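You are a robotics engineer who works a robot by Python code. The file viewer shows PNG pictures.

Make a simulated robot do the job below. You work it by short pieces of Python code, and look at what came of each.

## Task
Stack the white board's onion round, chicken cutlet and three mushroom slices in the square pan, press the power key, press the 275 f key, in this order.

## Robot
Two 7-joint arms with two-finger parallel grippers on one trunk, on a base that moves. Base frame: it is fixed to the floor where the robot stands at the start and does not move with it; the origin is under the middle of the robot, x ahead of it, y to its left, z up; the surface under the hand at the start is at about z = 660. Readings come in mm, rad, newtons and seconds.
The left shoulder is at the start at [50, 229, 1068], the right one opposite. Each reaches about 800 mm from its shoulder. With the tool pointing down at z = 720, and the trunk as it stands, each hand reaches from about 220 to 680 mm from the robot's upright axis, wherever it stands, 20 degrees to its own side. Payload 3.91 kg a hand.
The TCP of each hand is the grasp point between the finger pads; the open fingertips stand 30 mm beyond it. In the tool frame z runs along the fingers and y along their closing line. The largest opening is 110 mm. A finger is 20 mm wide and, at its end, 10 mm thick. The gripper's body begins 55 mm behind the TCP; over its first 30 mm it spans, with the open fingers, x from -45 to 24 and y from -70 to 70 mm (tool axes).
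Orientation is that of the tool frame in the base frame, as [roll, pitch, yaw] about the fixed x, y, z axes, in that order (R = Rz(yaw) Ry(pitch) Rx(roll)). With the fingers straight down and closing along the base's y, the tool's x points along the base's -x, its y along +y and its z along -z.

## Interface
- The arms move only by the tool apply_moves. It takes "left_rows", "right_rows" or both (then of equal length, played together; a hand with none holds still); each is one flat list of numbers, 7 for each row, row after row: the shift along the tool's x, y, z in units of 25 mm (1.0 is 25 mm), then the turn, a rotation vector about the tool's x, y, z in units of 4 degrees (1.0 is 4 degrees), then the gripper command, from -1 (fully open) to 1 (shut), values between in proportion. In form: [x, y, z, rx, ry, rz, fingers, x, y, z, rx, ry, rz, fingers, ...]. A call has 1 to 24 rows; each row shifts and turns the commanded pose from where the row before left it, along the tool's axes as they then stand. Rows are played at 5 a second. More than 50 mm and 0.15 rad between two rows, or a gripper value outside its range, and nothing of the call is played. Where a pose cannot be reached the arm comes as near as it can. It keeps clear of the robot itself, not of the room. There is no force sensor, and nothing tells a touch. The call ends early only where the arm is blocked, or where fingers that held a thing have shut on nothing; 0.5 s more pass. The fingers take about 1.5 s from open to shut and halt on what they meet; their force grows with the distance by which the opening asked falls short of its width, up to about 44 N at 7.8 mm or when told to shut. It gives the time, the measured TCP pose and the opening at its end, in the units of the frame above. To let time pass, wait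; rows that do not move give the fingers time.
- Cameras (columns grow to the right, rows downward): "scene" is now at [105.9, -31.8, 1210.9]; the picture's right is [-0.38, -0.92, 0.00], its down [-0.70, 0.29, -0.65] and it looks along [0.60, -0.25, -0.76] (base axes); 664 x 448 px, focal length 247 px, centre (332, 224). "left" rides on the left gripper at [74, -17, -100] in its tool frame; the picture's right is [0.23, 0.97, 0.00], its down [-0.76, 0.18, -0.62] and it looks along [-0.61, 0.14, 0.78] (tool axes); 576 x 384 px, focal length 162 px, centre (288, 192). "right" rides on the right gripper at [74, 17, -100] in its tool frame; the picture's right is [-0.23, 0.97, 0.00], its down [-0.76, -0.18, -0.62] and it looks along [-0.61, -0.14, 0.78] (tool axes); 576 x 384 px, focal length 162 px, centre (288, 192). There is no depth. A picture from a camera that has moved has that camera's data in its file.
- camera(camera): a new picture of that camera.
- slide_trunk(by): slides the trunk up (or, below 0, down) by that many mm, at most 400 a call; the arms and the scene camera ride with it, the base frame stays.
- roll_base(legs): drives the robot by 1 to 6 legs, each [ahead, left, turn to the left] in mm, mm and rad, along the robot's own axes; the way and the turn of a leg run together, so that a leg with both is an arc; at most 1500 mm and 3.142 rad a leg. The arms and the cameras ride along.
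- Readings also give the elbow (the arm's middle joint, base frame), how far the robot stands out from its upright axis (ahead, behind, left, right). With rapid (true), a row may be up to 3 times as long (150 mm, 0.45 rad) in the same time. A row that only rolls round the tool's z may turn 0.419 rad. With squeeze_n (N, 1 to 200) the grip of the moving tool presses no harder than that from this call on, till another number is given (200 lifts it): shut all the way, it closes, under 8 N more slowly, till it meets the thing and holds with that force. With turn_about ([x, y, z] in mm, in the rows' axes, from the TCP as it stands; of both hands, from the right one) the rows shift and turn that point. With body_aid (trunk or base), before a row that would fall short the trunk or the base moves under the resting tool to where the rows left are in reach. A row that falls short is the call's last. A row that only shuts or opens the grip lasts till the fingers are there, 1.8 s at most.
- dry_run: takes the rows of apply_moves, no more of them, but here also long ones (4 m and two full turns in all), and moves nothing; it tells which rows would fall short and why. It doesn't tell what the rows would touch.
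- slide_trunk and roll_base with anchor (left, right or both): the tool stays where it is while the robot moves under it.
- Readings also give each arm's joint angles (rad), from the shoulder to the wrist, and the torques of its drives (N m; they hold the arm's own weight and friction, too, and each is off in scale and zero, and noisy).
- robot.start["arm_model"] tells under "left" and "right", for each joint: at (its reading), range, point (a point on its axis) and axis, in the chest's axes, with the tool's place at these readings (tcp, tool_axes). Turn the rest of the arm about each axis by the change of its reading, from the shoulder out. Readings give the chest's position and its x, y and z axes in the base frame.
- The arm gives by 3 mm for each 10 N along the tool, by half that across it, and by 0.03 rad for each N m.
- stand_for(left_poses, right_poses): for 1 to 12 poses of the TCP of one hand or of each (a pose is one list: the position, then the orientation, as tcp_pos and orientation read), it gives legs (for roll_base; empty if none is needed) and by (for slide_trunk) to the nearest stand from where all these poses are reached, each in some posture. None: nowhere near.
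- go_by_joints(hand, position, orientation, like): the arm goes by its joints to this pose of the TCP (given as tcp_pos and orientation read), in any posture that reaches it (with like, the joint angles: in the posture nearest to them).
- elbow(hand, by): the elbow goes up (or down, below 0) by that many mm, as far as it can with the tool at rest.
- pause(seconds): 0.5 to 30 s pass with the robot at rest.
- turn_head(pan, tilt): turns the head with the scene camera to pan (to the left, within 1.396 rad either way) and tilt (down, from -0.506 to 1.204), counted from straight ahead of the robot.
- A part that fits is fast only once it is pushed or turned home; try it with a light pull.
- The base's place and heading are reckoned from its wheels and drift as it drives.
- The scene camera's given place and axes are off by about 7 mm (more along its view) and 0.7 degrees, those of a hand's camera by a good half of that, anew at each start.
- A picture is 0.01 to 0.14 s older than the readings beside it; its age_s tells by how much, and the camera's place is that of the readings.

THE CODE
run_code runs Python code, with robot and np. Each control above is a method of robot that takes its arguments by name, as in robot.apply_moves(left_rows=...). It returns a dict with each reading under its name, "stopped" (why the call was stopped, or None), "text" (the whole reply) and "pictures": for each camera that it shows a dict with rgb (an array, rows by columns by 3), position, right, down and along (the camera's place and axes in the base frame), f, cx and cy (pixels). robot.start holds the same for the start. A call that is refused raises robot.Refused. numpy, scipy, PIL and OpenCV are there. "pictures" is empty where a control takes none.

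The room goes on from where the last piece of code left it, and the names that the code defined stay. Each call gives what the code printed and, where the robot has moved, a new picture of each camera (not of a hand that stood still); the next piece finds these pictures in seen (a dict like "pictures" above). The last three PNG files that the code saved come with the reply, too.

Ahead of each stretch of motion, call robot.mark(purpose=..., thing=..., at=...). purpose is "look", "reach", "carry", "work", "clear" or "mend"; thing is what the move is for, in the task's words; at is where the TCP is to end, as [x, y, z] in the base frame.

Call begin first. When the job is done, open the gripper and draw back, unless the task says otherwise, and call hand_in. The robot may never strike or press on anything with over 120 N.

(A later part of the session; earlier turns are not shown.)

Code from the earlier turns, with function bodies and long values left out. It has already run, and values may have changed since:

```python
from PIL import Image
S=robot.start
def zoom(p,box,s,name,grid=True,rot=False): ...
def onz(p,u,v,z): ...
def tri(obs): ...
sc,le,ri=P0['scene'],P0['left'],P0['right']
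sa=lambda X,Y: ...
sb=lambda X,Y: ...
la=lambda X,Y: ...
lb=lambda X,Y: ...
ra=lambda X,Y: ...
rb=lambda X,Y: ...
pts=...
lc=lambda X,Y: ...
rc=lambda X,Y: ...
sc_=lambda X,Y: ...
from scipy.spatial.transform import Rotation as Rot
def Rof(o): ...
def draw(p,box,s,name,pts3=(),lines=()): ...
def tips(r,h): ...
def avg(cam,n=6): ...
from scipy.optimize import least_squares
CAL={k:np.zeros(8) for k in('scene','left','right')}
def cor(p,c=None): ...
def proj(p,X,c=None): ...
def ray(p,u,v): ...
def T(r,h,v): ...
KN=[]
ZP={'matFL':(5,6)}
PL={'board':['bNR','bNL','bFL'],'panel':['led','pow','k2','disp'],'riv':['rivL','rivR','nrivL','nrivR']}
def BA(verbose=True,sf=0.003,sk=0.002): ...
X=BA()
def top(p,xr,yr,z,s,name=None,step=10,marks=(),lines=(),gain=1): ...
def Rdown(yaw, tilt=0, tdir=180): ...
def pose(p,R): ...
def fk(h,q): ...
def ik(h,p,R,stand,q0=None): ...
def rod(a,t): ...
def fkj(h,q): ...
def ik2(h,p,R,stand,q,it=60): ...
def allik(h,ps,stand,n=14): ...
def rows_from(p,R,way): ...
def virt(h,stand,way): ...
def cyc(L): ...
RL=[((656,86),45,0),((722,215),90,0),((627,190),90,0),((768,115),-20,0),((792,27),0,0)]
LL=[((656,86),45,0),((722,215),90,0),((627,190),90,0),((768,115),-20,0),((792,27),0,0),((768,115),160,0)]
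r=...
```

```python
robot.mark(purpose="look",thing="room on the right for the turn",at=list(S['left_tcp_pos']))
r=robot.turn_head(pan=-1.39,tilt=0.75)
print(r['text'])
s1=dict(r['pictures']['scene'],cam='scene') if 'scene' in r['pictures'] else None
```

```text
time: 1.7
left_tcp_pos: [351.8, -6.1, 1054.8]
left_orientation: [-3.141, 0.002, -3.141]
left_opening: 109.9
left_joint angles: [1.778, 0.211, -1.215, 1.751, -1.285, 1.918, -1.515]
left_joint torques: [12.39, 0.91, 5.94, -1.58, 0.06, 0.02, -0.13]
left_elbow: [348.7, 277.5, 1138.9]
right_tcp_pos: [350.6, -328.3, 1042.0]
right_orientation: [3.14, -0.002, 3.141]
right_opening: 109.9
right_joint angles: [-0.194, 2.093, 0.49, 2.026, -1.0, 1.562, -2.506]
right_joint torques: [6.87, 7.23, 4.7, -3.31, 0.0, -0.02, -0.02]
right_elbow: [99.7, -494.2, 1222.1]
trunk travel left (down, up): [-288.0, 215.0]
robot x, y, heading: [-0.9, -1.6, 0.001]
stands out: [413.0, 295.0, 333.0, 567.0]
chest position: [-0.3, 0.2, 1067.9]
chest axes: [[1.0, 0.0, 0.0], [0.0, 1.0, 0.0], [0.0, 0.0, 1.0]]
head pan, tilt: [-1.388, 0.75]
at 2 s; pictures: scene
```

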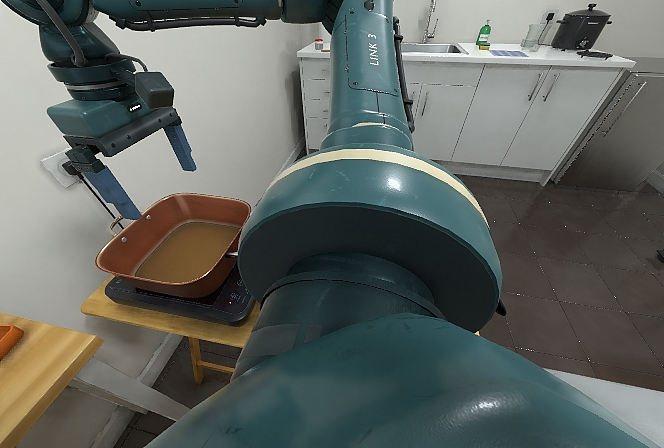

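```python
s1=dict(seen['scene'],cam='scene')
for z in (0,450,750,900): print(z,onz(s1,548,370,z).round(),onz(s1,663,393,z).round())
print(onz(s1,479,332,660).round())
for z in (700,800,900,1000,1100): print(z,onz(s1,504,312,z).round())
zoom(s1,(440,260,664,448),4,'a.png')
print(s1['position'])
Image.fromarray(np.hstack([top(p,(340,640),(-560,-280),724,1.4,None,40) for p in (sc,s1,le,ri)])).save('b.png')
```

```text
0 [-805. -625.    0.] [-1235.  -625.     0.]
450 [-491. -427.  450.] [-762. -427.  450.]
750 [-281. -294.  750.] [-447. -295.  750.]
900 [-177. -228.  900.] [-289. -228.  900.]
[-225. -388.  660.]
700 [-269. -425.  700.]
800 [-209. -360.  800.]
900 [-148. -295.  900.]
1000 [ -87. -230. 1000.]
1100 [ -26. -165. 1100.]
[  45.5  -87.3 1220.4]
at 2 s; pictures: a.png, b.png
```

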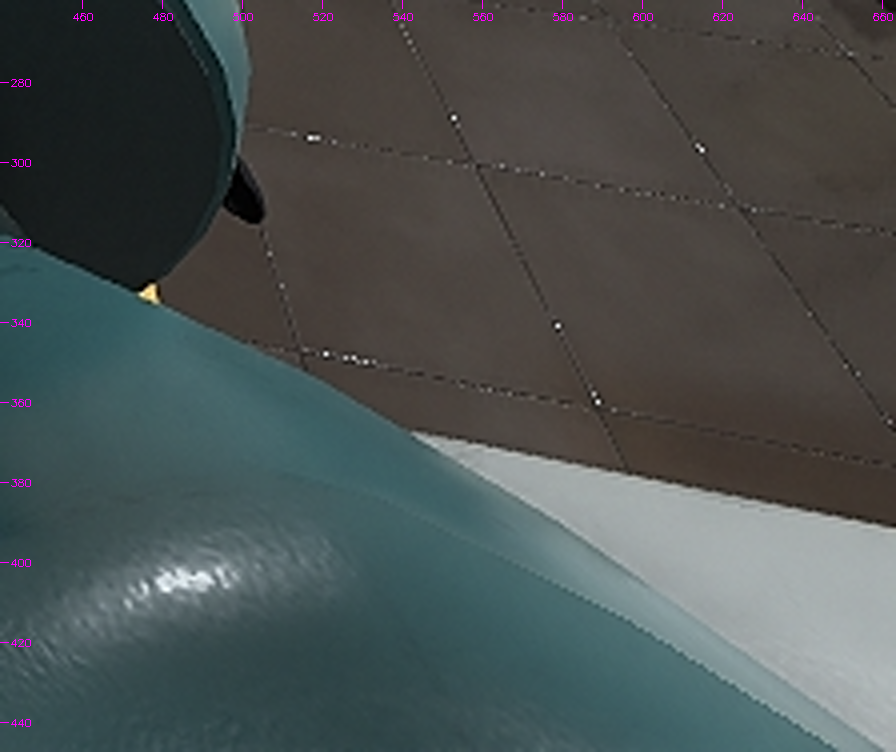

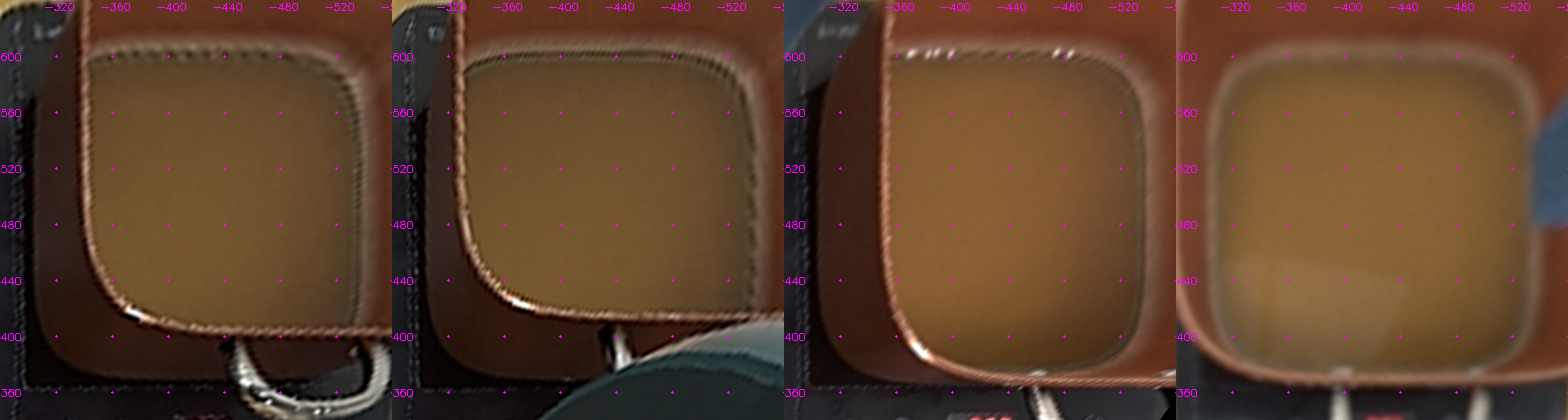

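```python
print([onz(*o,0).round() for o in (lc(382,222),lc(382,118))],onz(*lc(165,170),660).round())
th=np.radians(-72);V=np.array([[np.sin(th),-(1-np.cos(th))],[1-np.cos(th),np.sin(th)]])/th
a,l=np.linalg.solve(V,[26,-18])
robot.mark(purpose="reach",thing="onion round",at=[188,-277,1055])
r=robot.roll_base(legs=[[60,80,0],[float(a),float(l),float(th)]])
print(r['stopped'],r['robot x, y, heading'])
if r['stopped'] is None:
    robot.mark(purpose="look",thing="square pan and white board",at=list(r['left_tcp_pos']))
    r=robot.turn_head(pan=0.55,tilt=0.80)
print(r['text'])
```

```text
[array([ 302., -261.,    0.]), array([ 201., -268.,    0.])] [ 295. -244.  660.]
None [84.8, 56.1, -1.301]
time: 8.3
left_tcp_pos: [174.8, -282.5, 1054.3]
left_orientation: [3.14, 0.002, 1.838]
left_opening: 109.9
left_joint angles: [1.778, 0.211, -1.215, 1.751, -1.285, 1.918, -1.515]
left_joint torques: [11.69, 0.53, 5.81, -1.11, 0.08, -0.03, -0.07]
left_elbow: [443.7, -203.9, 1139.0]
right_tcp_pos: [-138.5, -366.8, 1043.0]
right_orientation: [-3.141, 0.001, 1.84]
right_opening: 109.9
right_joint angles: [-0.194, 2.093, 0.49, 2.026, -1.0, 1.562, -2.506]
right_joint torques: [6.86, 7.21, 4.74, -3.42, -0.01, -0.01, -0.01]
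right_elbow: [-363.4, -165.1, 1220.8]
trunk travel left (down, up): [-288.0, 215.0]
robot x, y, heading: [84.7, 56.1, -1.299]
stands out: [413.0, 295.0, 333.0, 567.0]
chest position: [85.3, 61.0, 1067.6]
chest axes: [[0.2666, -0.9638, 0.0], [0.9638, 0.2666, 0.0], [0.0, 0.0, 1.0]]
head pan, tilt: [0.548, 0.799]
at 8 s; pictures: scene, right, left
```

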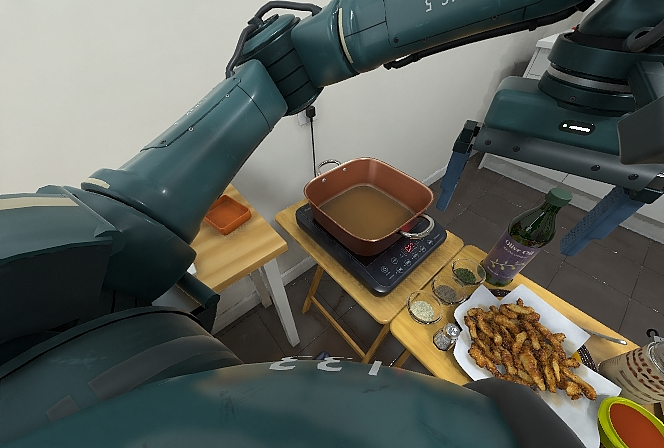

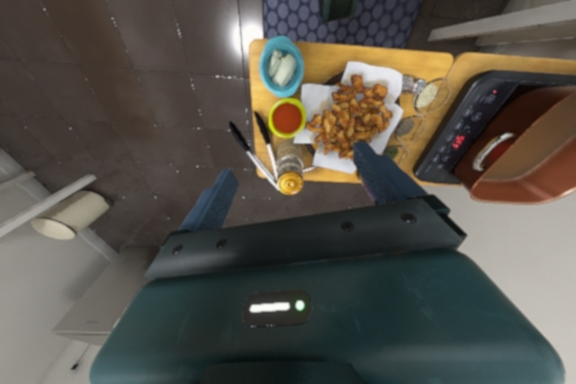

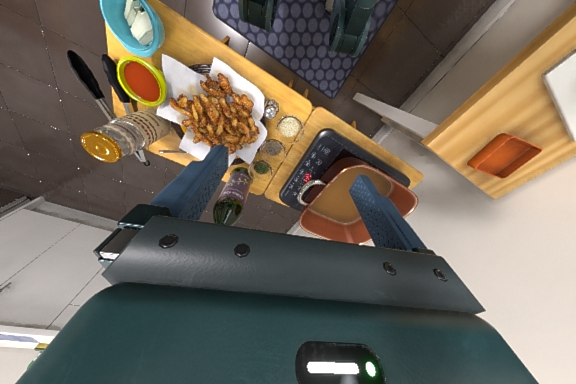

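```python
R1=r
s2=dict(seen['scene'],cam='scene');l2=dict(seen['left'],cam='left');r2=dict(seen['right'],cam='right')
draw(s2,(260,145,460,300),6,'a.png',pts3=[X[k] for k in('led','pow','k2','disp','rivL','rivR','tabNR')])
draw(l2,(270,40,576,250),4,'b.png',pts3=[X[k] for k in('led','pow','k2','disp','rivL','rivR','tabNR','bNR')])
draw(r2,(400,60,576,210),6,'c.png',pts3=[X[k] for k in('led','pow','k2','disp')])
```

```text
at 8 s; pictures: a.png, b.png, c.png
```

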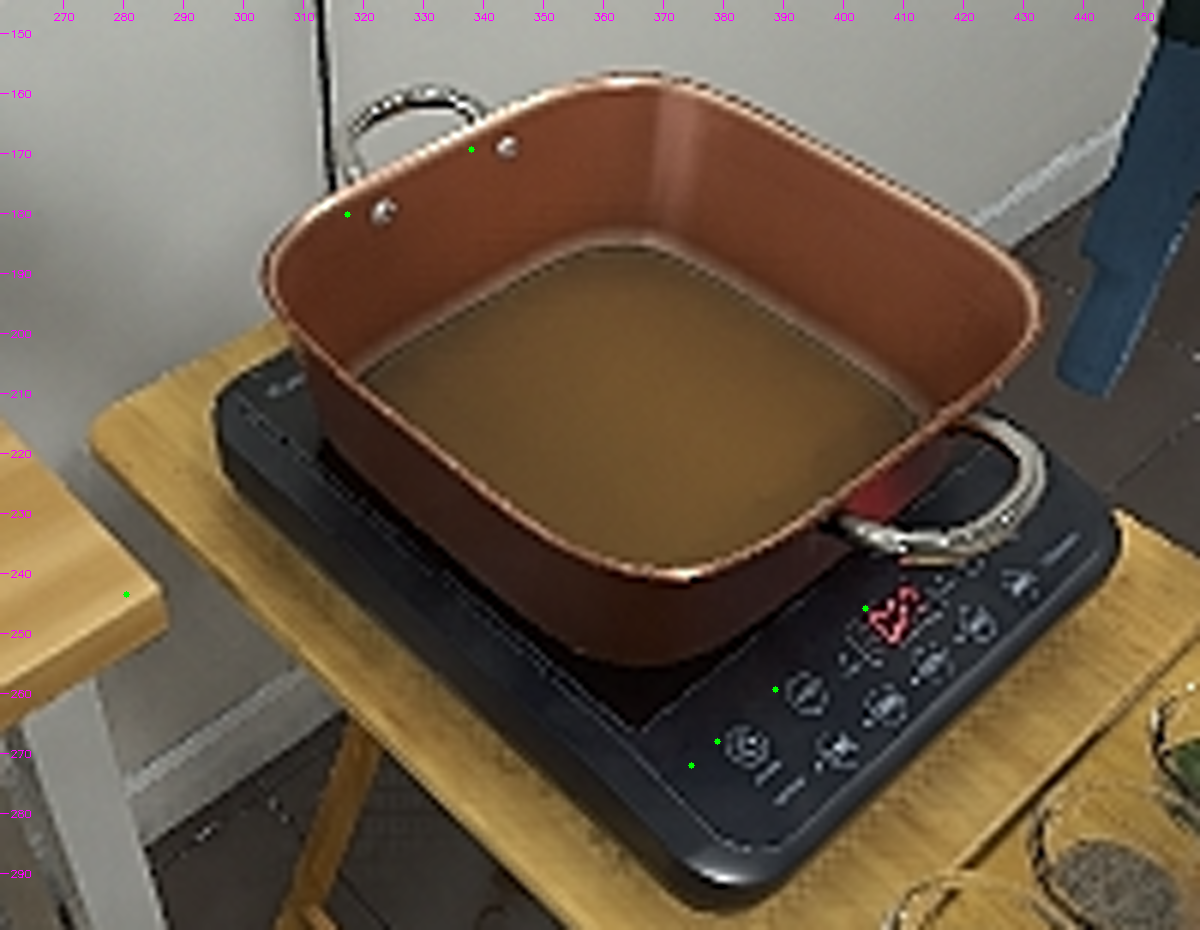

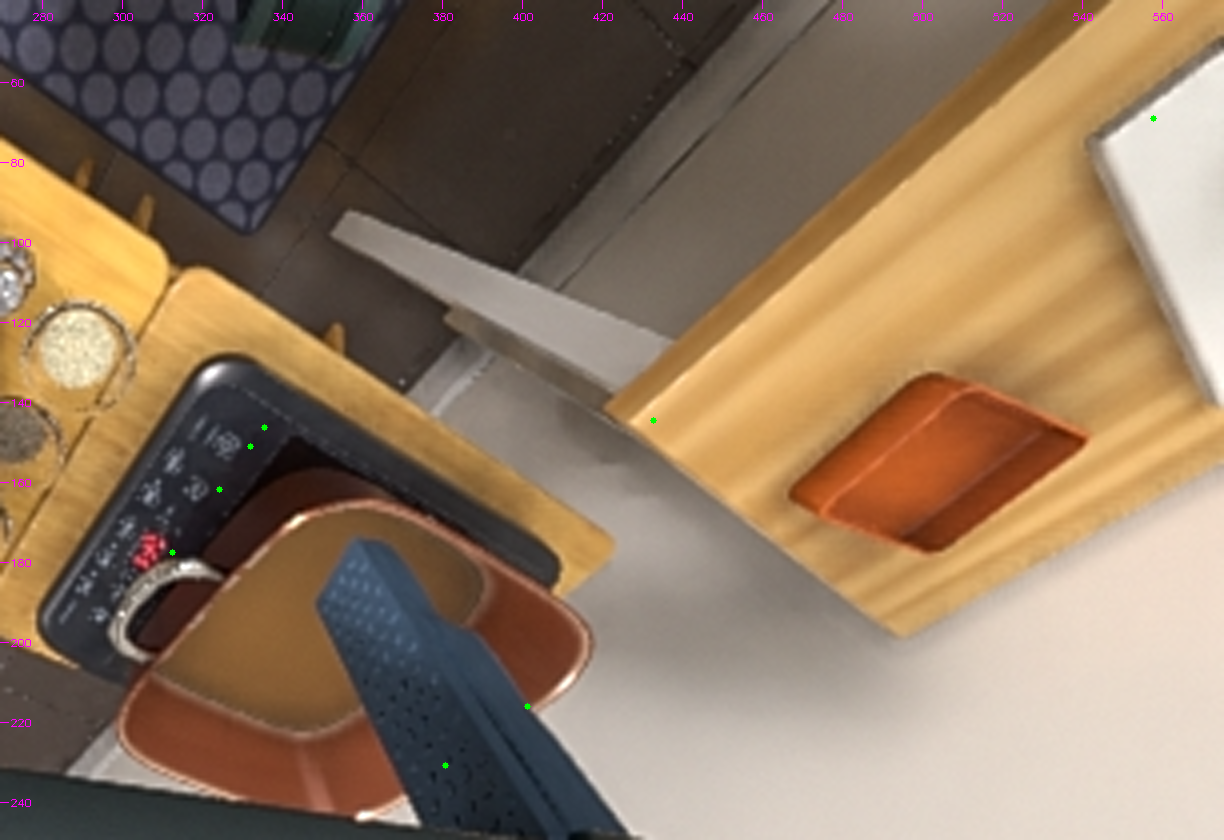

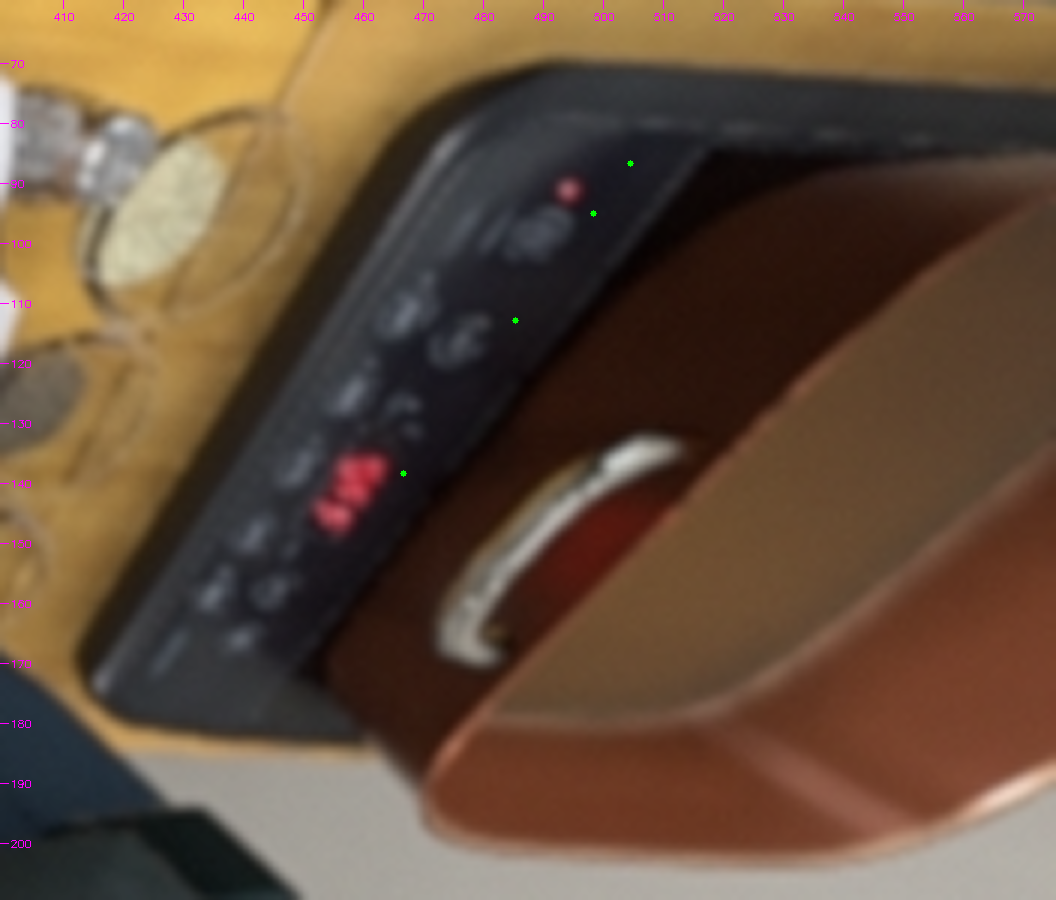

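```python
KN=[(dict(p),P,uv,sg) for p,P,uv,sg in KN]
for p in (sc,le,ri,s1): p['old']=True
DR=np.zeros(3)
def cor(p,c=None):
    c=CAL[p['cam']] if c is None else c
    if 'M' not in p:
        U,_,V=np.linalg.svd(np.array([p['right'],p['down'],p['along']],float).T);p['M']=U@V
    M=p['M'];o=np.array(p['position'],float)
    if p.get('old'):
        Z=rod([0,0,1],DR[2]);M=Z@M;o=Z@o+[DR[0],DR[1],0]
    return o+M@c[:3],M@Rot.from_rotvec(c[3:6]).as_matrix(),p['f']*(1+c[6]),c[7]
def Zp(p,x0,y0,s): return lambda X,Y:(p,x0+X/s,y0+Y/s)
A=Zp(s2,260,145,6);B=Zp(l2,270,40,4);C=Zp(r2,400,60,6)
pts['pow']+=[A(748,746),B(226,444),C(540,234)]
pts['k2']+=[A(806,694),B(195,489),C(462,341)]
pts['disp']+=[A(896,614),B(149,551),C(351,492)]
pts['led']+=[C(568,190)]
pts['rivL']+=[A(383,211)];pts['rivR']+=[A(507,146)]
pts['tabNR']+=[A(162,592),B(626,423)]
pts['bNR']+=[B(1098,143)]
pts['matFR']=[lc(394,370),B(248,238)];ZP['matFR']=(5,6)
pts['tabFR']=[sc_(178,36),B(903,637)];PL['tab']=['tabNR','tabFR']
def BA(verbose=True,sf=0.003,sk=0.002):
    names=list(pts); cams=list(CAL)
    x0=np.r_[np.concatenate([CAL[c] for c in cams]),DR,np.concatenate([tri(pts[n])[0] for n in names])]
    def res(x):
        C={c:x[8*i:8*i+8] for i,c in enumerate(cams)}; DR[:]=x[24:27]; X=dict(zip(names,x[27:].reshape(-1,3))); r=[DR/[15,15,.05]]
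        for c in cams:
            s=1 if c=='scene' else .6
            r.append(C[c]/np.array([7*s,7*s,10*s,.0122*s,.0122*s,.0122*s,sf,sk]))
        for p,P,uv,sg in KN: r.append((proj(p,P,C[p['cam']])-uv)/sg)
        for n in names:
            for p,u,v in pts[n]: r.append((proj(p,X[n],C[p['cam']])-[u,v])/0.6)
        for n,(z,s) in ZP.items(): r.append([(X[n][2]-z)/s])
        for g in PL.values():
            z=np.array([X[n][2] for n in g]); r.append((z-z.mean())/0.7)
        return np.concatenate(r)
    o=least_squares(res,x0,x_scale='jac',loss='soft_l1',f_scale=2,max_nfev=15)
    sd=np.sqrt(np.diag(np.linalg.pinv(o.jac.T@o.jac)));DR[:]=o.x[24:27]
    for i,c in enumerate(cams):
        CAL[c]=o.x[8*i:8*i+8]; print(c,CAL[c][:3].round(1),np.degrees(CAL[c][3:6]).round(2),CAL[c][6:].round(4))
    print('cost',o.cost,len(o.fun),'drift',DR)
    X=dict(zip(names,o.x[27:].reshape(-1,3)))
    if verbose:
        for n,s in zip(names,sd[27:].reshape(-1,3)): print(n,X[n].round(1),s.round(1),[round(float(np.linalg.norm(proj(p,X[n])-[u,v])),1) for p,u,v in pts[n]])
        print([round(float(np.linalg.norm(proj(p,P)-uv)),1) for p,P,uv,sg in KN])
    return X
X=BA()
def new(P): return rod([0,0,1],DR[2])@np.array(P,float)+[DR[0],DR[1],0]
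print([new(p).round() for p in [(487,-421,720),(722,215,780),(768,115,776),(792,27,776)]])
print('bottle top',tri([(s2,561,194),(l2,224,217)]))
```

```text
scene [-1.3 -2.3 -1.5] [-0.46 -1.29 -0.56] [-0.0014 -0.0003]
left [-7.1 -4.2  9.8] [ 0.46 -0.12  0.19] [0.0015 0.0003]
right [-3.7  2.6  2.1] [ 0.07 -0.04 -0.22] [-0.0015  0.0006]
cost 24.880847317095835 196 drift [-4.50934466 -1.32838041 -0.01732409]
bNR [569.7  -1.2 765.8] [2.8 1.8 2.8] [0.5, 0.3, 0.4, 0.5]
bNL [590.9 286.3 766. ] [3.6 3.4 2.8] [0.1, 0.1]
bFL [828.3 271.2 765.9] [5.1 4.3 2.9] [0.1, 0.1]
onion [653.   75.3 780.5] [3.7 2.5 3.1] [0.2, 0.4, 0.1]
m1 [626.5 180.1 773.8] [3.6 2.9 3.1] [0.3, 0.3, 0.1]
led [ 321.7 -322.6  713.5] [1.5 1.5 2. ] [0.3, 0.4, 0.2, 0.3]
pow [ 321.5 -337.7  714.1] [1.4 1.5 2. ] [0.4, 0.3, 0.1, 0.3, 0.8, 0.4]
k2 [ 321.8 -375.7  713.8] [1.5 1.6 2. ] [0.5, 0.3, 0.2, 0.3, 0.4, 0.1]
disp [ 321.6 -438.7  713.7] [1.7 1.8 2. ] [0.4, 0.4, 0.7, 0.6, 0.4, 0.4]
rivL [ 603.3 -389.5  797.5] [2.9 2.2 2.2] [0.2, 0.5, 0.4, 0.3]
rivR [ 601.9 -469.8  797.7] [3.  2.6 2.2] [0.2, 0.0, 0.3, 0.4]
nrivL [ 345.2 -391.2  797.6] [1.5 1.8 2.2] [0.3, 0.3]
nrivR [ 343.4 -469.8  797.8] [1.7 2.2 2.2] [0.1, 0.3]
matFL [464.3 253.9   3.8] [3.9 4.2 5.9] [0.4, 0.3]
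tabNR [ 518.5 -196.1  750.9] [2.8 1.4 3.3] [1.0, 0.4, 0.2, 0.6]
matFR [ 456.  -238.2    3.8] [4.  3.  5.9] [0.3, 0.4]
tabFR [ 878.6 -202.1  751.2] [7.  2.5 3.4] [1.0, 0.7]
[0.5, 1.0, 0.9, 1.1, 0.8, 0.6, 0.2, 0.5, 0.6, 0.6, 1.0, 0.7, 0.4, 0.5, 0.9, 0.4, 0.7, 1.1, 0.6]
[array([ 475., -431.,  720.]), array([721., 201., 780.]), array([765., 100., 776.]), array([788.,  12., 776.])]
bottle top (array([ 140.4, -333.6, 1053.1]), [array([7.9, 4.7]), array([8.6, 4.4])])
at 8 s; pictures: none, as the robot has not moved
```

```python
from scipy.spatial.transform import Slerp
from scipy.ndimage import gaussian_filter1d
cur=R1; G=-1.0
def gw(w): return float(np.clip(1-w/55,-1,1))
def here(): return np.array(cur['left_tcp_pos'],float),Rof(cur['left_orientation'])
def plan(way,vmax=46,wmax=0.14,blend=25,a=14,vend=4,start=None):
    """way: list of (pos,R,grip). Rounded corners, eased speed; returns the row targets."""
    p,R=here() if start is None else start
    Ps=np.array([p]+[w[0] for w in way],float);Rs=Rot.from_matrix([R]+[w[1] for w in way]);gs=[G]+[w[2] for w in way]
    L=np.maximum(np.linalg.norm(np.diff(Ps,axis=0),axis=1),(Rs[:-1].inv()*Rs[1:]).magnitude()*vmax/wmax)+1e-3
    s=np.r_[0,np.cumsum(L)];n=max(int(s[-1]*2),20);u=np.linspace(0,s[-1],n+1)
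    q=Slerp(s,Rs)(u).as_quat()
    for i in range(1,len(q)):
        if q[i]@q[i-1]<0:q[i]*=-1
    Y=np.c_[np.array([np.interp(u,s,Ps[:,k]) for k in range(3)]).T,q]
    if len(way)>1 and blend:
        E=np.r_[2*Y[0]-Y[:0:-1],Y,2*Y[-1]-Y[-2::-1]];Y=gaussian_filter1d(E,blend*n/s[-1],axis=0)[n:2*n+1]
    d=np.maximum(np.linalg.norm(np.diff(Y[:,:3],axis=0),axis=1),(Rot.from_quat(Y[:-1,3:]).inv()*Rot.from_quat(Y[1:,3:])).magnitude()*vmax/wmax)+1e-9
    c=np.cumsum(d)-d/2;v=np.minimum(vmax,np.minimum(np.sqrt(25+2*a*c),np.sqrt(vend**2+2*a*.7*(d.sum()-c))))
    t=np.r_[0,np.cumsum(d/v)];N=int(np.ceil(t[-1]));out=[]
    for tt in np.linspace(0,t[-1],N+1)[1:]:
        y=np.array([np.interp(tt,t,Y[:,k]) for k in range(7)])
        out.append((y[:3],Rot.from_quat(y[3:]).as_matrix(),float(np.interp(np.interp(tt,t,u),s,gs))))
    return out
def brief(r): 
    R=Rof(r['left_orientation'])
    print('t',r['time'],'stop',r['stopped'],'tcp',r['left_tcp_pos'],'yaw %.1f'%np.degrees(np.arctan2(-R[0,1],R[1,1])),'z-axis',R[:,2].round(3),'open',r['left_opening'],'\n q',r['left_joint angles'],'tq',r['left_joint torques'],'elbow',r['left_elbow'],'chest',r['chest position'])
def play(tg,dry=False,**kw):
    global cur,G
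    rows=rows_from(*here(),tg);assert len(tg)<=24,len(tg)
    d=robot.dry_run(left_rows=rows)['text']
    if dry or 'every row' not in d: print(len(tg),'DRY',d);return None
    cur=robot.apply_moves(left_rows=rows,**kw);G=tg[-1][2];print(len(tg),'rows');brief(cur)
    return cur
def go(way,dry=False,sq=None,**kw): return play(plan(way,**kw),dry,**({'squeeze_n':sq} if sq else {}))
def grip(g,sq=None,n=1):
    global cur,G
    cur=robot.apply_moves(left_rows=[0,0,0,0,0,0,g]*n,**({'squeeze_n':sq} if sq else {}));G=g;brief(cur)
def pic(cam='left',n=4): return dict(avg(cam,n),cam=cam)
robot.mark(purpose="reach",thing="onion round",at=[653,75,799])
go([((440,-300,1000),Rdown(-30),-1),((630,-120,920),Rdown(15),-1),((653,75,855),Rdown(40),-1)],blend=50)
l3=pic();R3=cur
zoom(l3,(130,40,500,260),3.5,'a.png')
top(l3,(560,850),(-20,300),780,3.6,'b.png',20)
```

```text
20 rows
t 12.8 stop None tcp [650.9, 78.0, 855.4] yaw 39.9 z-axis [ 0.003  0.001 -1.   ] open 109.9 
 q [1.691, 2.363, -1.695, 2.124, -1.667, 1.581, -1.379] tq [-3.73, -0.32, 5.95, 0.19, 0.03, 0.03, -0.15] elbow [486.6, 329.0, 1043.7] chest [85.2, 59.4, 1071.0]
at 13 s; pictures: scene, left, a.png, b.png
```

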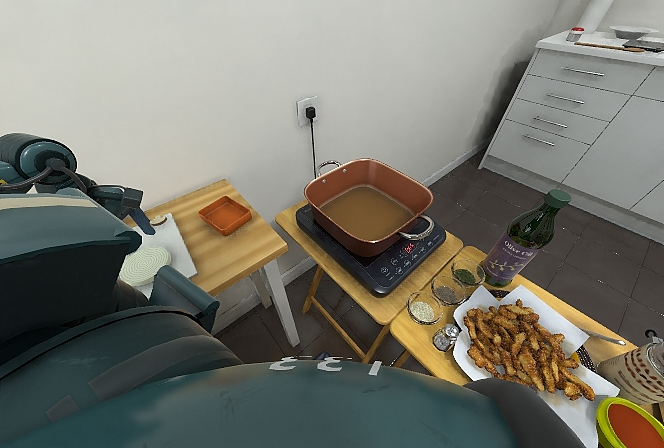

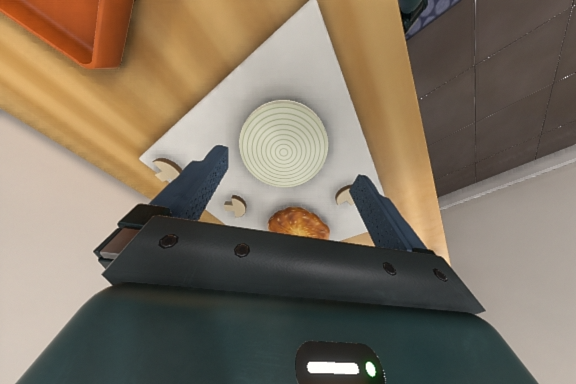

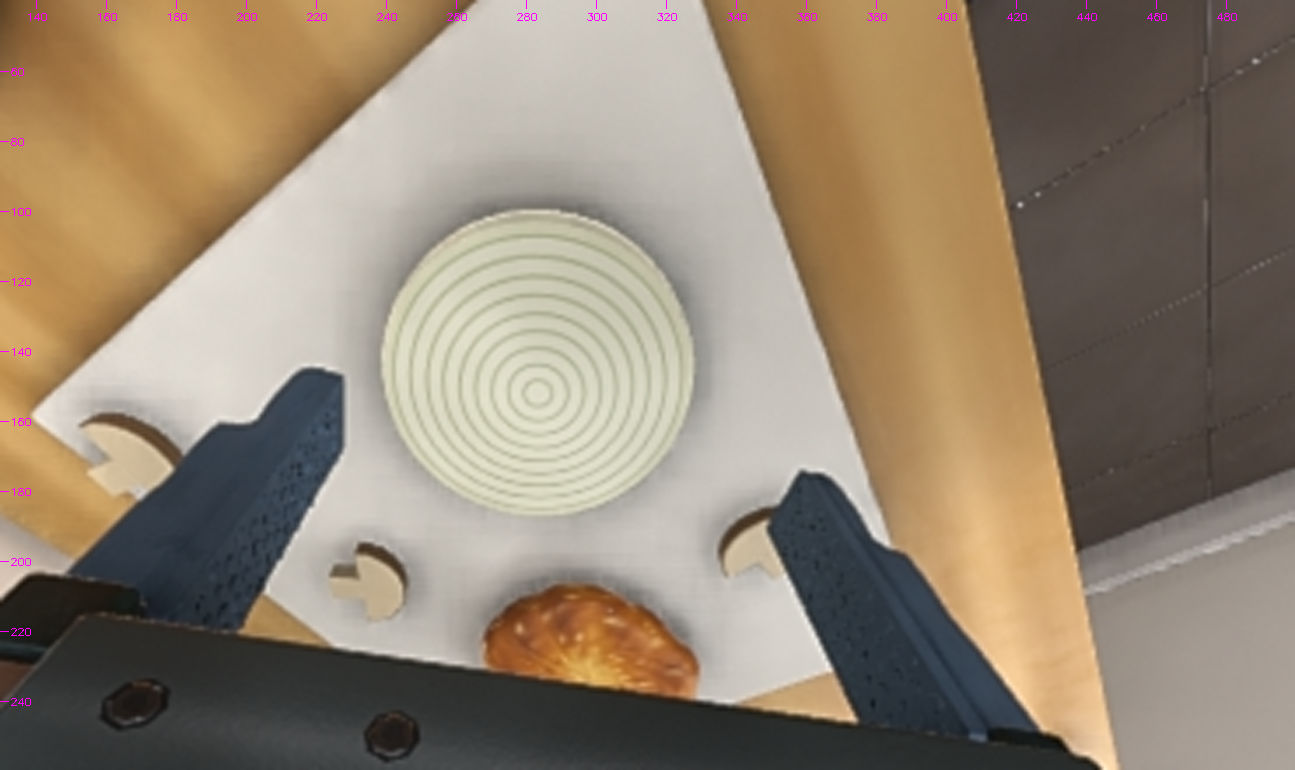

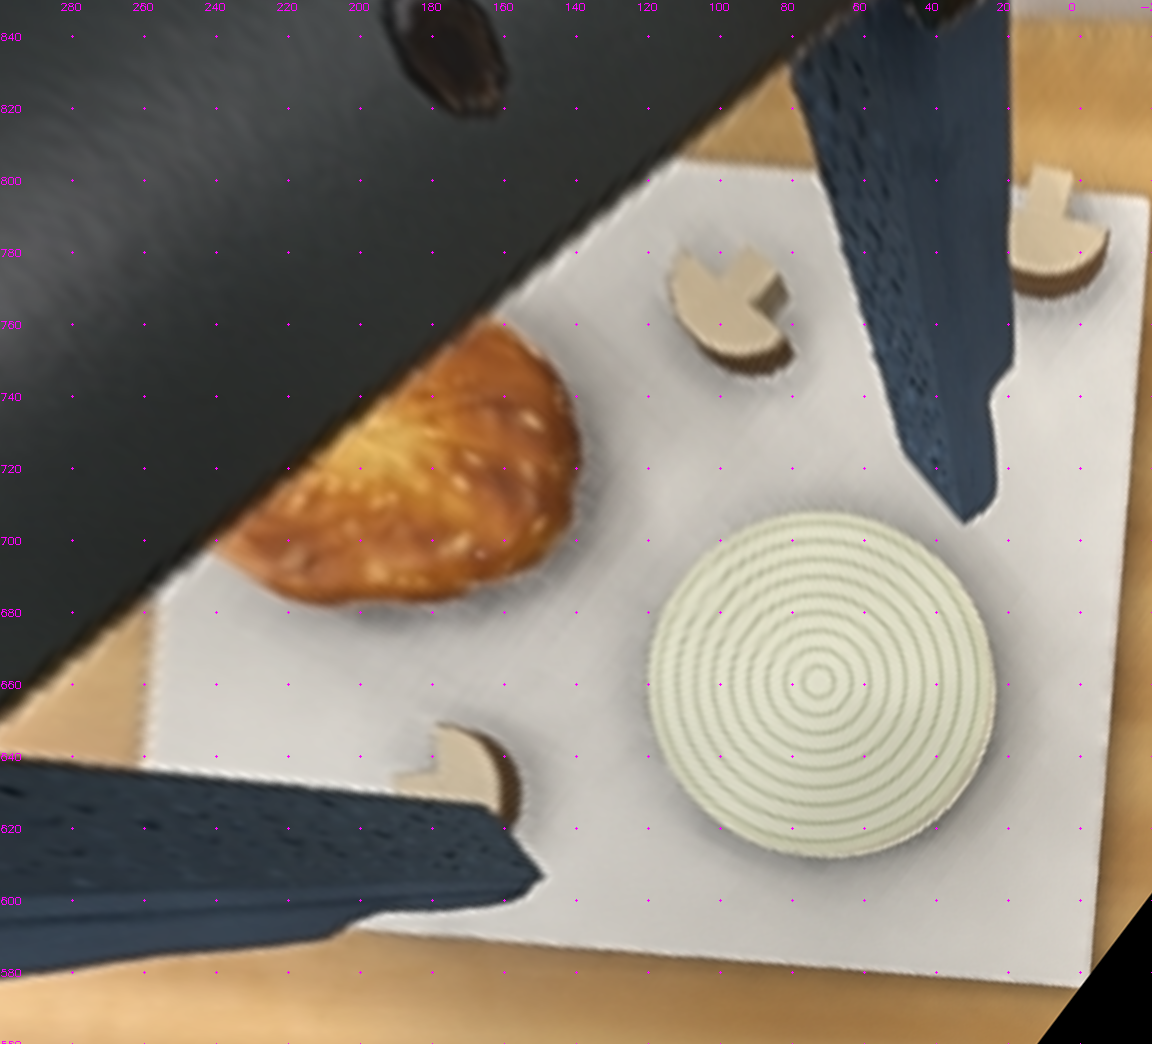

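```python
s3=pic('scene')
draw(s3,(100,175,260,305),7,'a.png',pts3=[X[k] for k in('onion','bNR','tabFR')],lines=tips(R3,'left'))
zoom(l3,(280,0,350,40),10,'b.png')
```

```text
at 13 s; pictures: a.png, b.png
```

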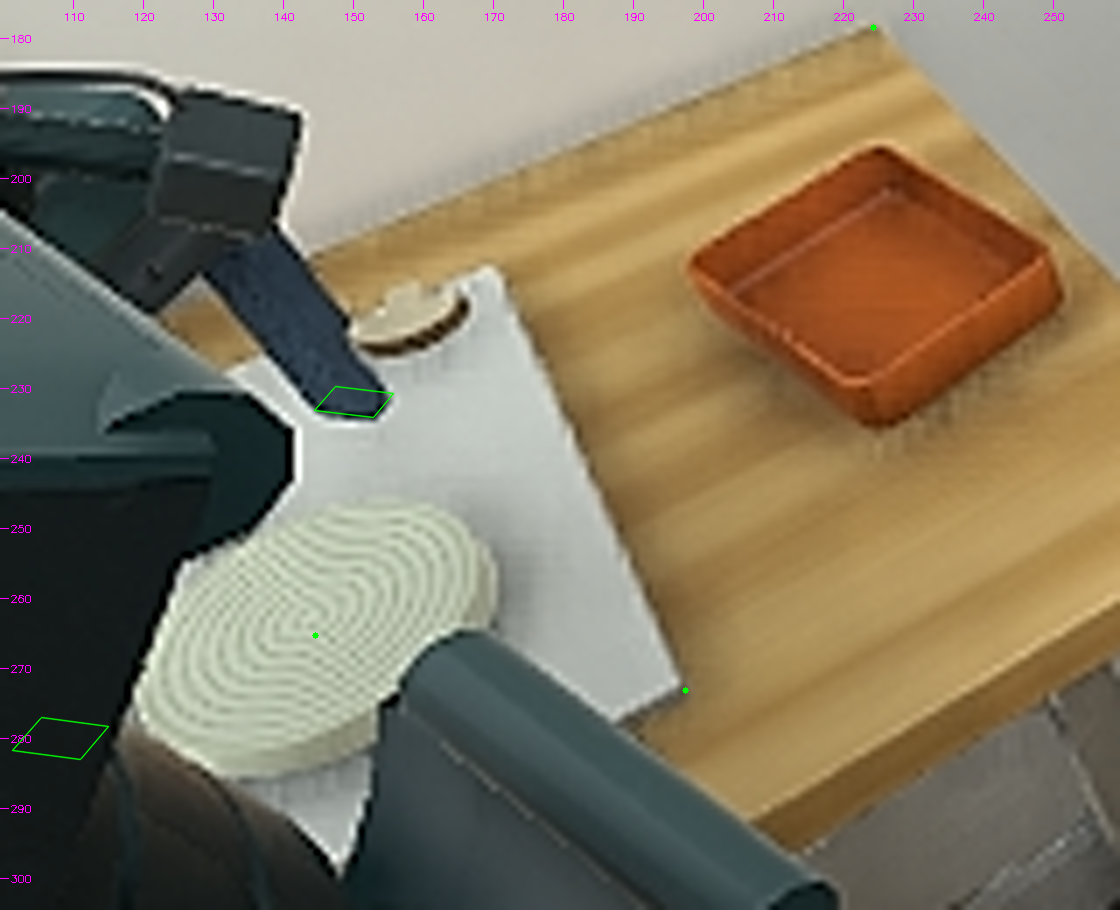

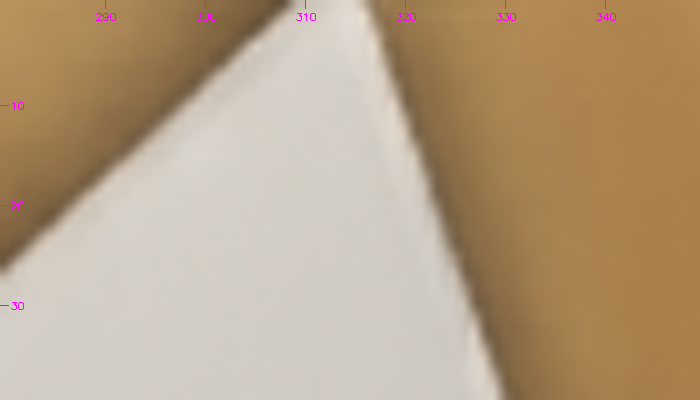

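```python
A=Zp(s3,100,175,7);B=Zp(l3,130,40,3.5)
pts['bNR']+=[(l3,314.35,-4.7),A(682,686)]
pts['bFR']=[sa(922,132),B(31,413),A(494,265)];PL['board'].append('bFR')
pts['onion']+=[B(538,393),A(312,620)]
pts['tabFR']+=[A(877,22)]
pts['m3tip']=[B(81,426),A(469,297)]
for v,uv in [((-10,-55,30),A(315,410)),((10,-55,30),A(377,422)),((10,-65,30),A(392,396))]: KN.append((s3,T(R3,'left',v),uv[1:],1.0))
for v,uv in [((-10,65,30),(260+1057/6,145+372/6)),((10,65,30),(260+1088/6,145+392/6))]: print(proj(s2,T(R1,'left',v)),uv)
X=BA()
```

```text
[441.01450196 198.3870432 ] (436.16666666666663, 207.0)
[436.03459753 207.92843252] (441.33333333333337, 210.33333333333331)
scene [-2.5 -1.9 -1.3] [-0.4  -1.15 -0.44] [-0.0008 -0.0004]
left [-6.7 -4.1 10.1] [ 0.4  -0.21  0.34] [0.0013 0.0005]
right [-3.5  2.6  2. ] [ 0.1  -0.16 -0.13] [-0.0014  0.0005]
cost 33.48879363614458 223 drift [-1.70564153 -0.1294837  -0.02243668]
bNR [572.5  -3.3 765.9] [0.6 0.4 1.3] [0.2, 0.5, 0.1, 0.4, 0.1, 0.6]
bNL [596.1 282.9 766.2] [2.  1.8 1.6] [0.2, 0.1]
bFL [833.  265.9 766.2] [3.  2.3 1.6] [0.1, 0.1]
onion [660.6  73.3 778.9] [1.1 0.9 1.9] [0.5, 0.4, 0.9, 0.2, 0.5]
m1 [631.2 177.  773.8] [2.6 2.2 2.5] [0.3, 0.5, 0.0]
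led [ 322.9 -323.5  712.2] [1.2 1.2 1.6] [0.4, 0.4, 0.3, 0.4]
pow [ 322.5 -338.6  712.8] [1.2 1.2 1.5] [0.7, 0.3, 0.1, 0.2, 0.7, 0.4]
k2 [ 322.6 -376.7  712.5] [1.2 1.3 1.6] [0.3, 0.2, 0.3, 0.2, 0.5, 0.1]
disp [ 322.  -439.8  712.4] [1.4 1.5 1.6] [0.5, 0.3, 0.7, 0.6, 0.3, 0.4]
rivL [ 604.4 -392.4  796.7] [2.5 1.8 2. ] [0.1, 0.5, 0.4, 0.2]
rivR [ 602.5 -472.9  796.8] [2.6 2.2 2. ] [0.0, 0.1, 0.3, 0.4]
nrivL [ 345.8 -392.   796.7] [1.3 1.6 2. ] [0.4, 0.4]
nrivR [ 343.3 -470.7  796.8] [1.4 2.  2. ] [0.2, 0.3]
matFL [470.  252.6   3.5] [3.3 4.  5.9] [0.5, 0.3]
tabNR [ 519.8 -197.7  751. ] [2.4 1.  2.9] [1.3, 0.6, 0.6, 0.7]
matFR [ 458.  -239.6    3.4] [3.7 2.9 6. ] [0.4, 0.6]
tabFR [ 880.3 -205.9  751.4] [5.4 1.6 3. ] [1.3, 1.0, 0.3]
bFR [808.4 -22.3 766.3] [2.  0.8 1.6] [0.5, 0.3, 0.5]
m3tip [799.1  -9.6 766.5] [6.9 1.  6.2] [0.2, 0.5]
[0.9, 0.9, 1.5, 1.1, 0.9, 0.6, 0.2, 0.6, 0.5, 0.6, 1.0, 0.5, 0.3, 0.5, 1.1, 0.5, 1.0, 1.4, 0.9, 0.9, 1.2, 0.4]
at 13 s; pictures: none, as the robot has not moved
```

```python
robot.mark(purpose="reach",thing="onion round",at=[660.5,73.2,799])
go([((660.5,73.2,825),Rdown(40),-1),((660.5,73.2,799),Rdown(40),-1)],vmax=20,blend=8)
l4=pic();R4=cur
top(l4,(590,730),(0,150),779.5,6,'b.png',10,marks=[cur['left_tcp_pos']])
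print(tri([(l3,283.7,152.3)]+[pts['onion'][-1]]),proj(l4,X['onion']))
zoom(l4,(180,60,420,260),4,'a.png')
```

```text
4 rows
t 14.0 stop None tcp [659.0, 71.8, 799.6] yaw 40.2 z-axis [-0.003 -0.003 -1.   ] open 109.9 
 q [1.709, 2.311, -1.89, 2.053, -1.752, 1.422, -1.368] tq [-2.9, -0.75, 5.66, 1.31, -0.08, -0.23, -0.08] elbow [498.7, 324.8, 1038.5] chest [84.0, 59.5, 1071.1]
(array([660.5,  72.9, 780.5]), [array([0.1, 0.1]), array([ 0.1, -0. ])]) [296.08605085 180.25141631]
at 14 s; pictures: scene, left, b.png, a.png
```

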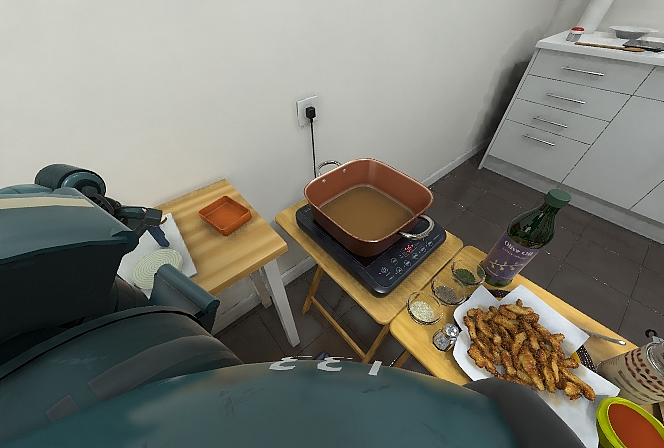

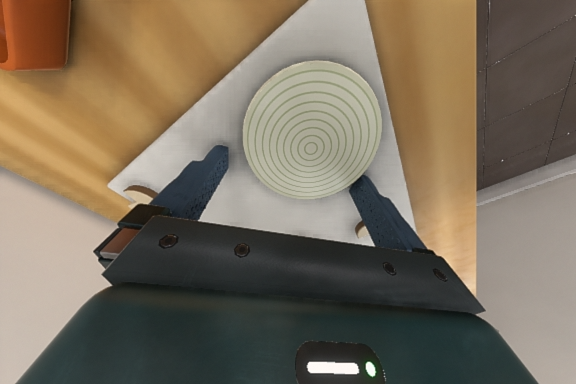

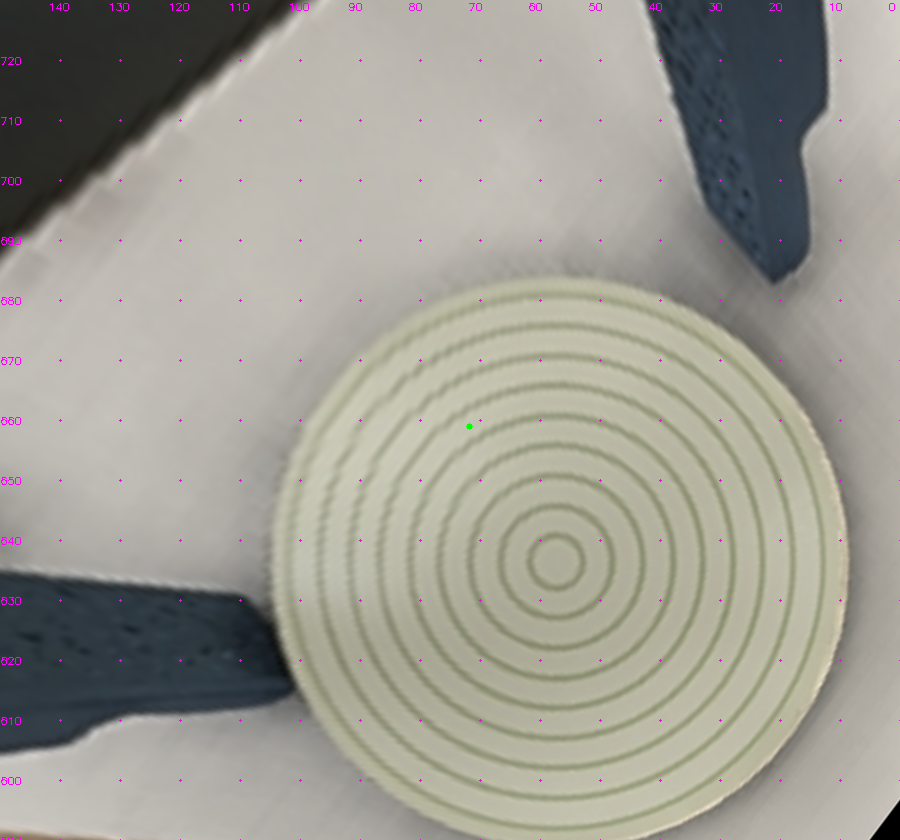

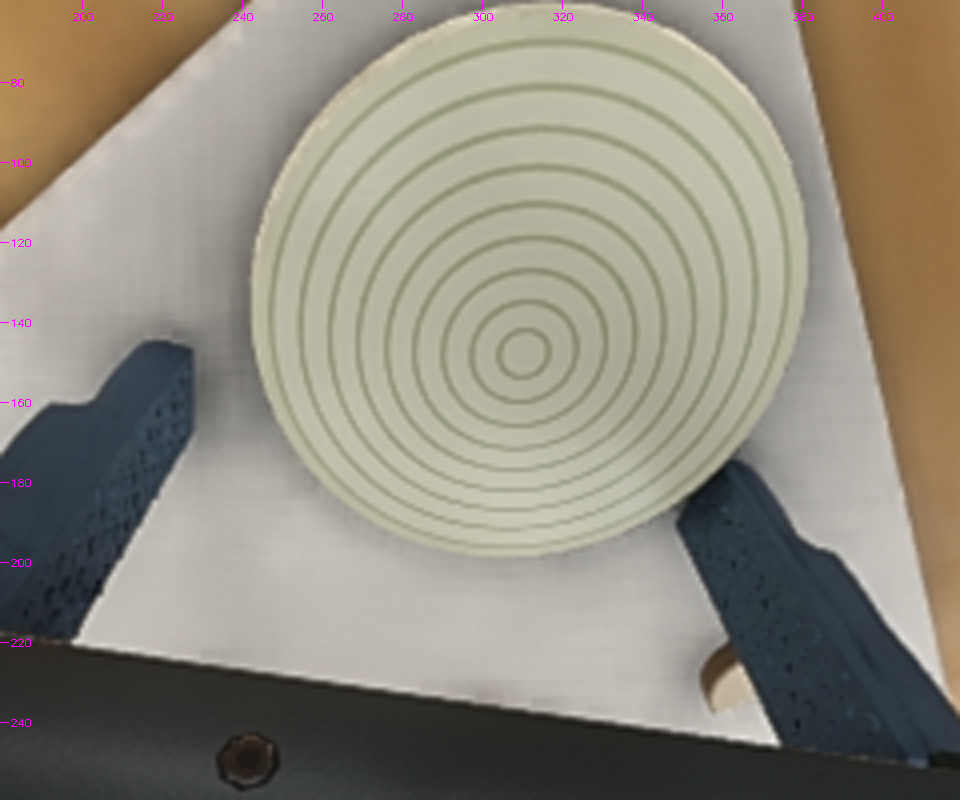

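```python
s4=pic('scene')
draw(s4,(100,175,260,305),7,'a.png',pts3=[X[k] for k in('onion','bNR','bFR','tabFR')],lines=tips(R4,'left'))
Image.fromarray(np.hstack([top(p,(540,850),(-60,220),766,2.5,None,20) for p in (l3,l4)])).save('b.png')
print(l3['position'],l4['position'],l4['age_s'])
print(np.round(rows_from(np.array(R3['left_tcp_pos']),Rof(R3['left_orientation']),plan([((660.5,73.2,825),Rdown(40),-1),((660.5,73.2,799),Rdown(40),-1)],vmax=20,blend=8,start=(np.array(R3['left_tcp_pos']),Rof(R3['left_orientation'])))),2).reshape(-1,7))
```

```text
[603.9  17.8 955.6] [614.1  11.4 899.7] 0.085
[[-0.06 -0.14  0.45 -0.01  0.02 -0.01 -1.  ]
 [-0.09 -0.21  0.75 -0.01  0.02 -0.01 -1.  ]
 [-0.02 -0.04  0.71 -0.    0.   -0.   -1.  ]
 [-0.   -0.    0.35 -0.    0.   -0.   -1.  ]]
at 14 s; pictures: a.png, b.png
```

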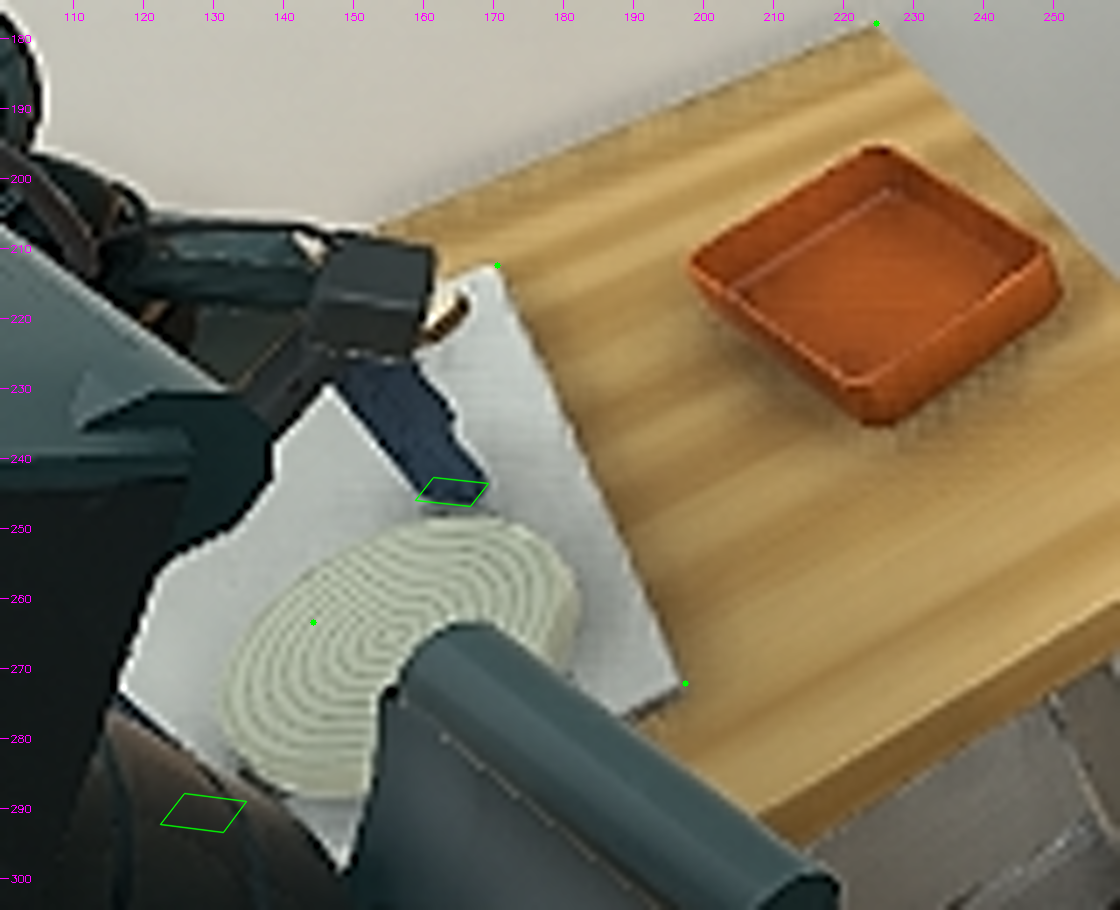

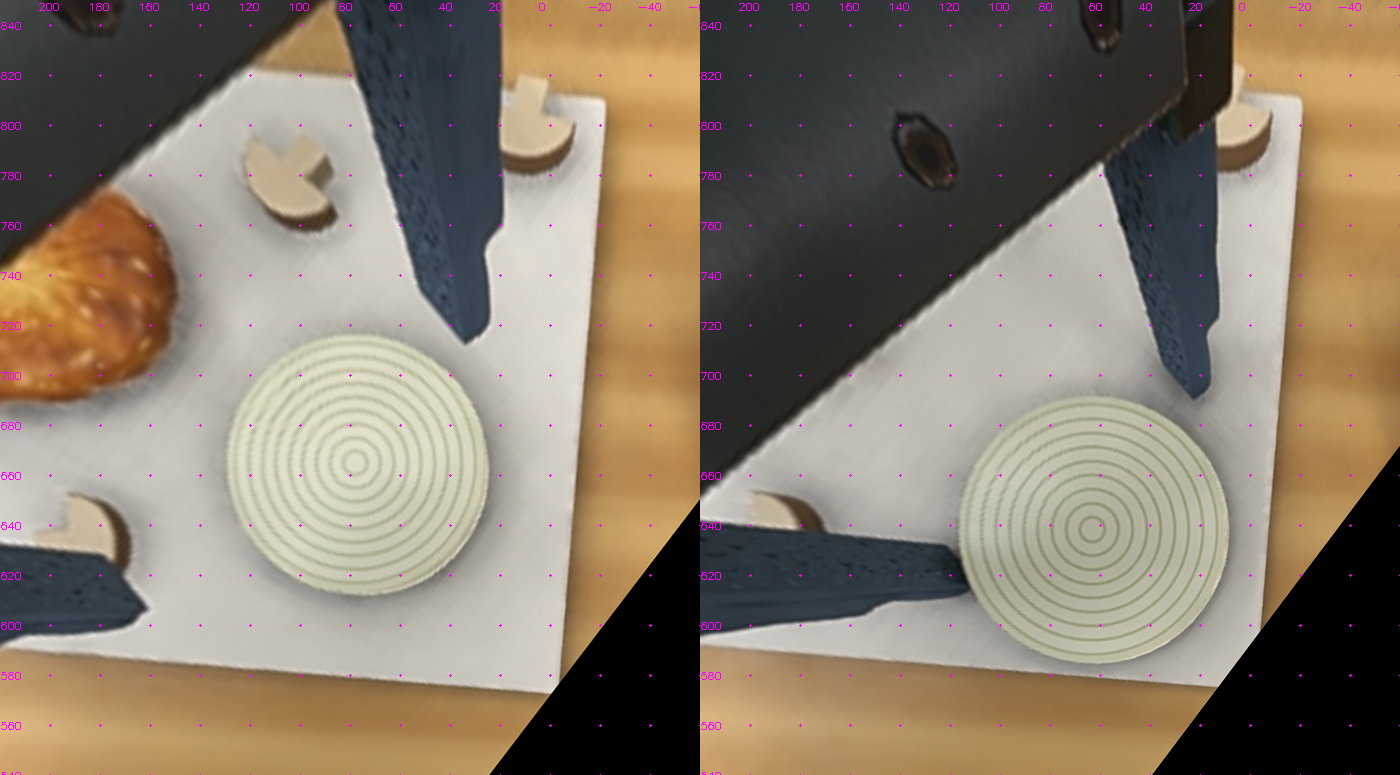

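```python
c=onz(l4,180+524/4,60+353/4,780);print(c,tri([(l4,180+524/4,60+353/4),(s4,100+399/7,175+640/7)]))
robot.mark(purpose="mend",thing="onion round",at=[float(c[0]),float(c[1]),799.3])
go([((c[0],c[1],799.3),Rdown(40),-1)],vmax=9)
l5=pic();R5=cur
top(l5,(570,710),(-15,135),780,6,'b.png',10,marks=[cur['left_tcp_pos']])
```

```text
[636.12199445  56.82360992 780.        ] (array([636. ,  56.3, 778.9]), [array([-0.4, -1.2]), array([-0.5,  0.1])])
4 rows
t 15.2 stop None tcp [637.3, 56.4, 799.7] yaw 40.3 z-axis [ 0.     0.001 -1.   ] open 109.9 
 q [1.698, 2.302, -1.892, 2.14, -1.766, 1.428, -1.272] tq [-2.0, -1.01, 4.49, 1.39, 0.18, -0.12, -0.18] elbow [501.9, 320.0, 1035.8] chest [84.0, 61.4, 1067.9]
at 15 s; pictures: scene, left, b.png
```

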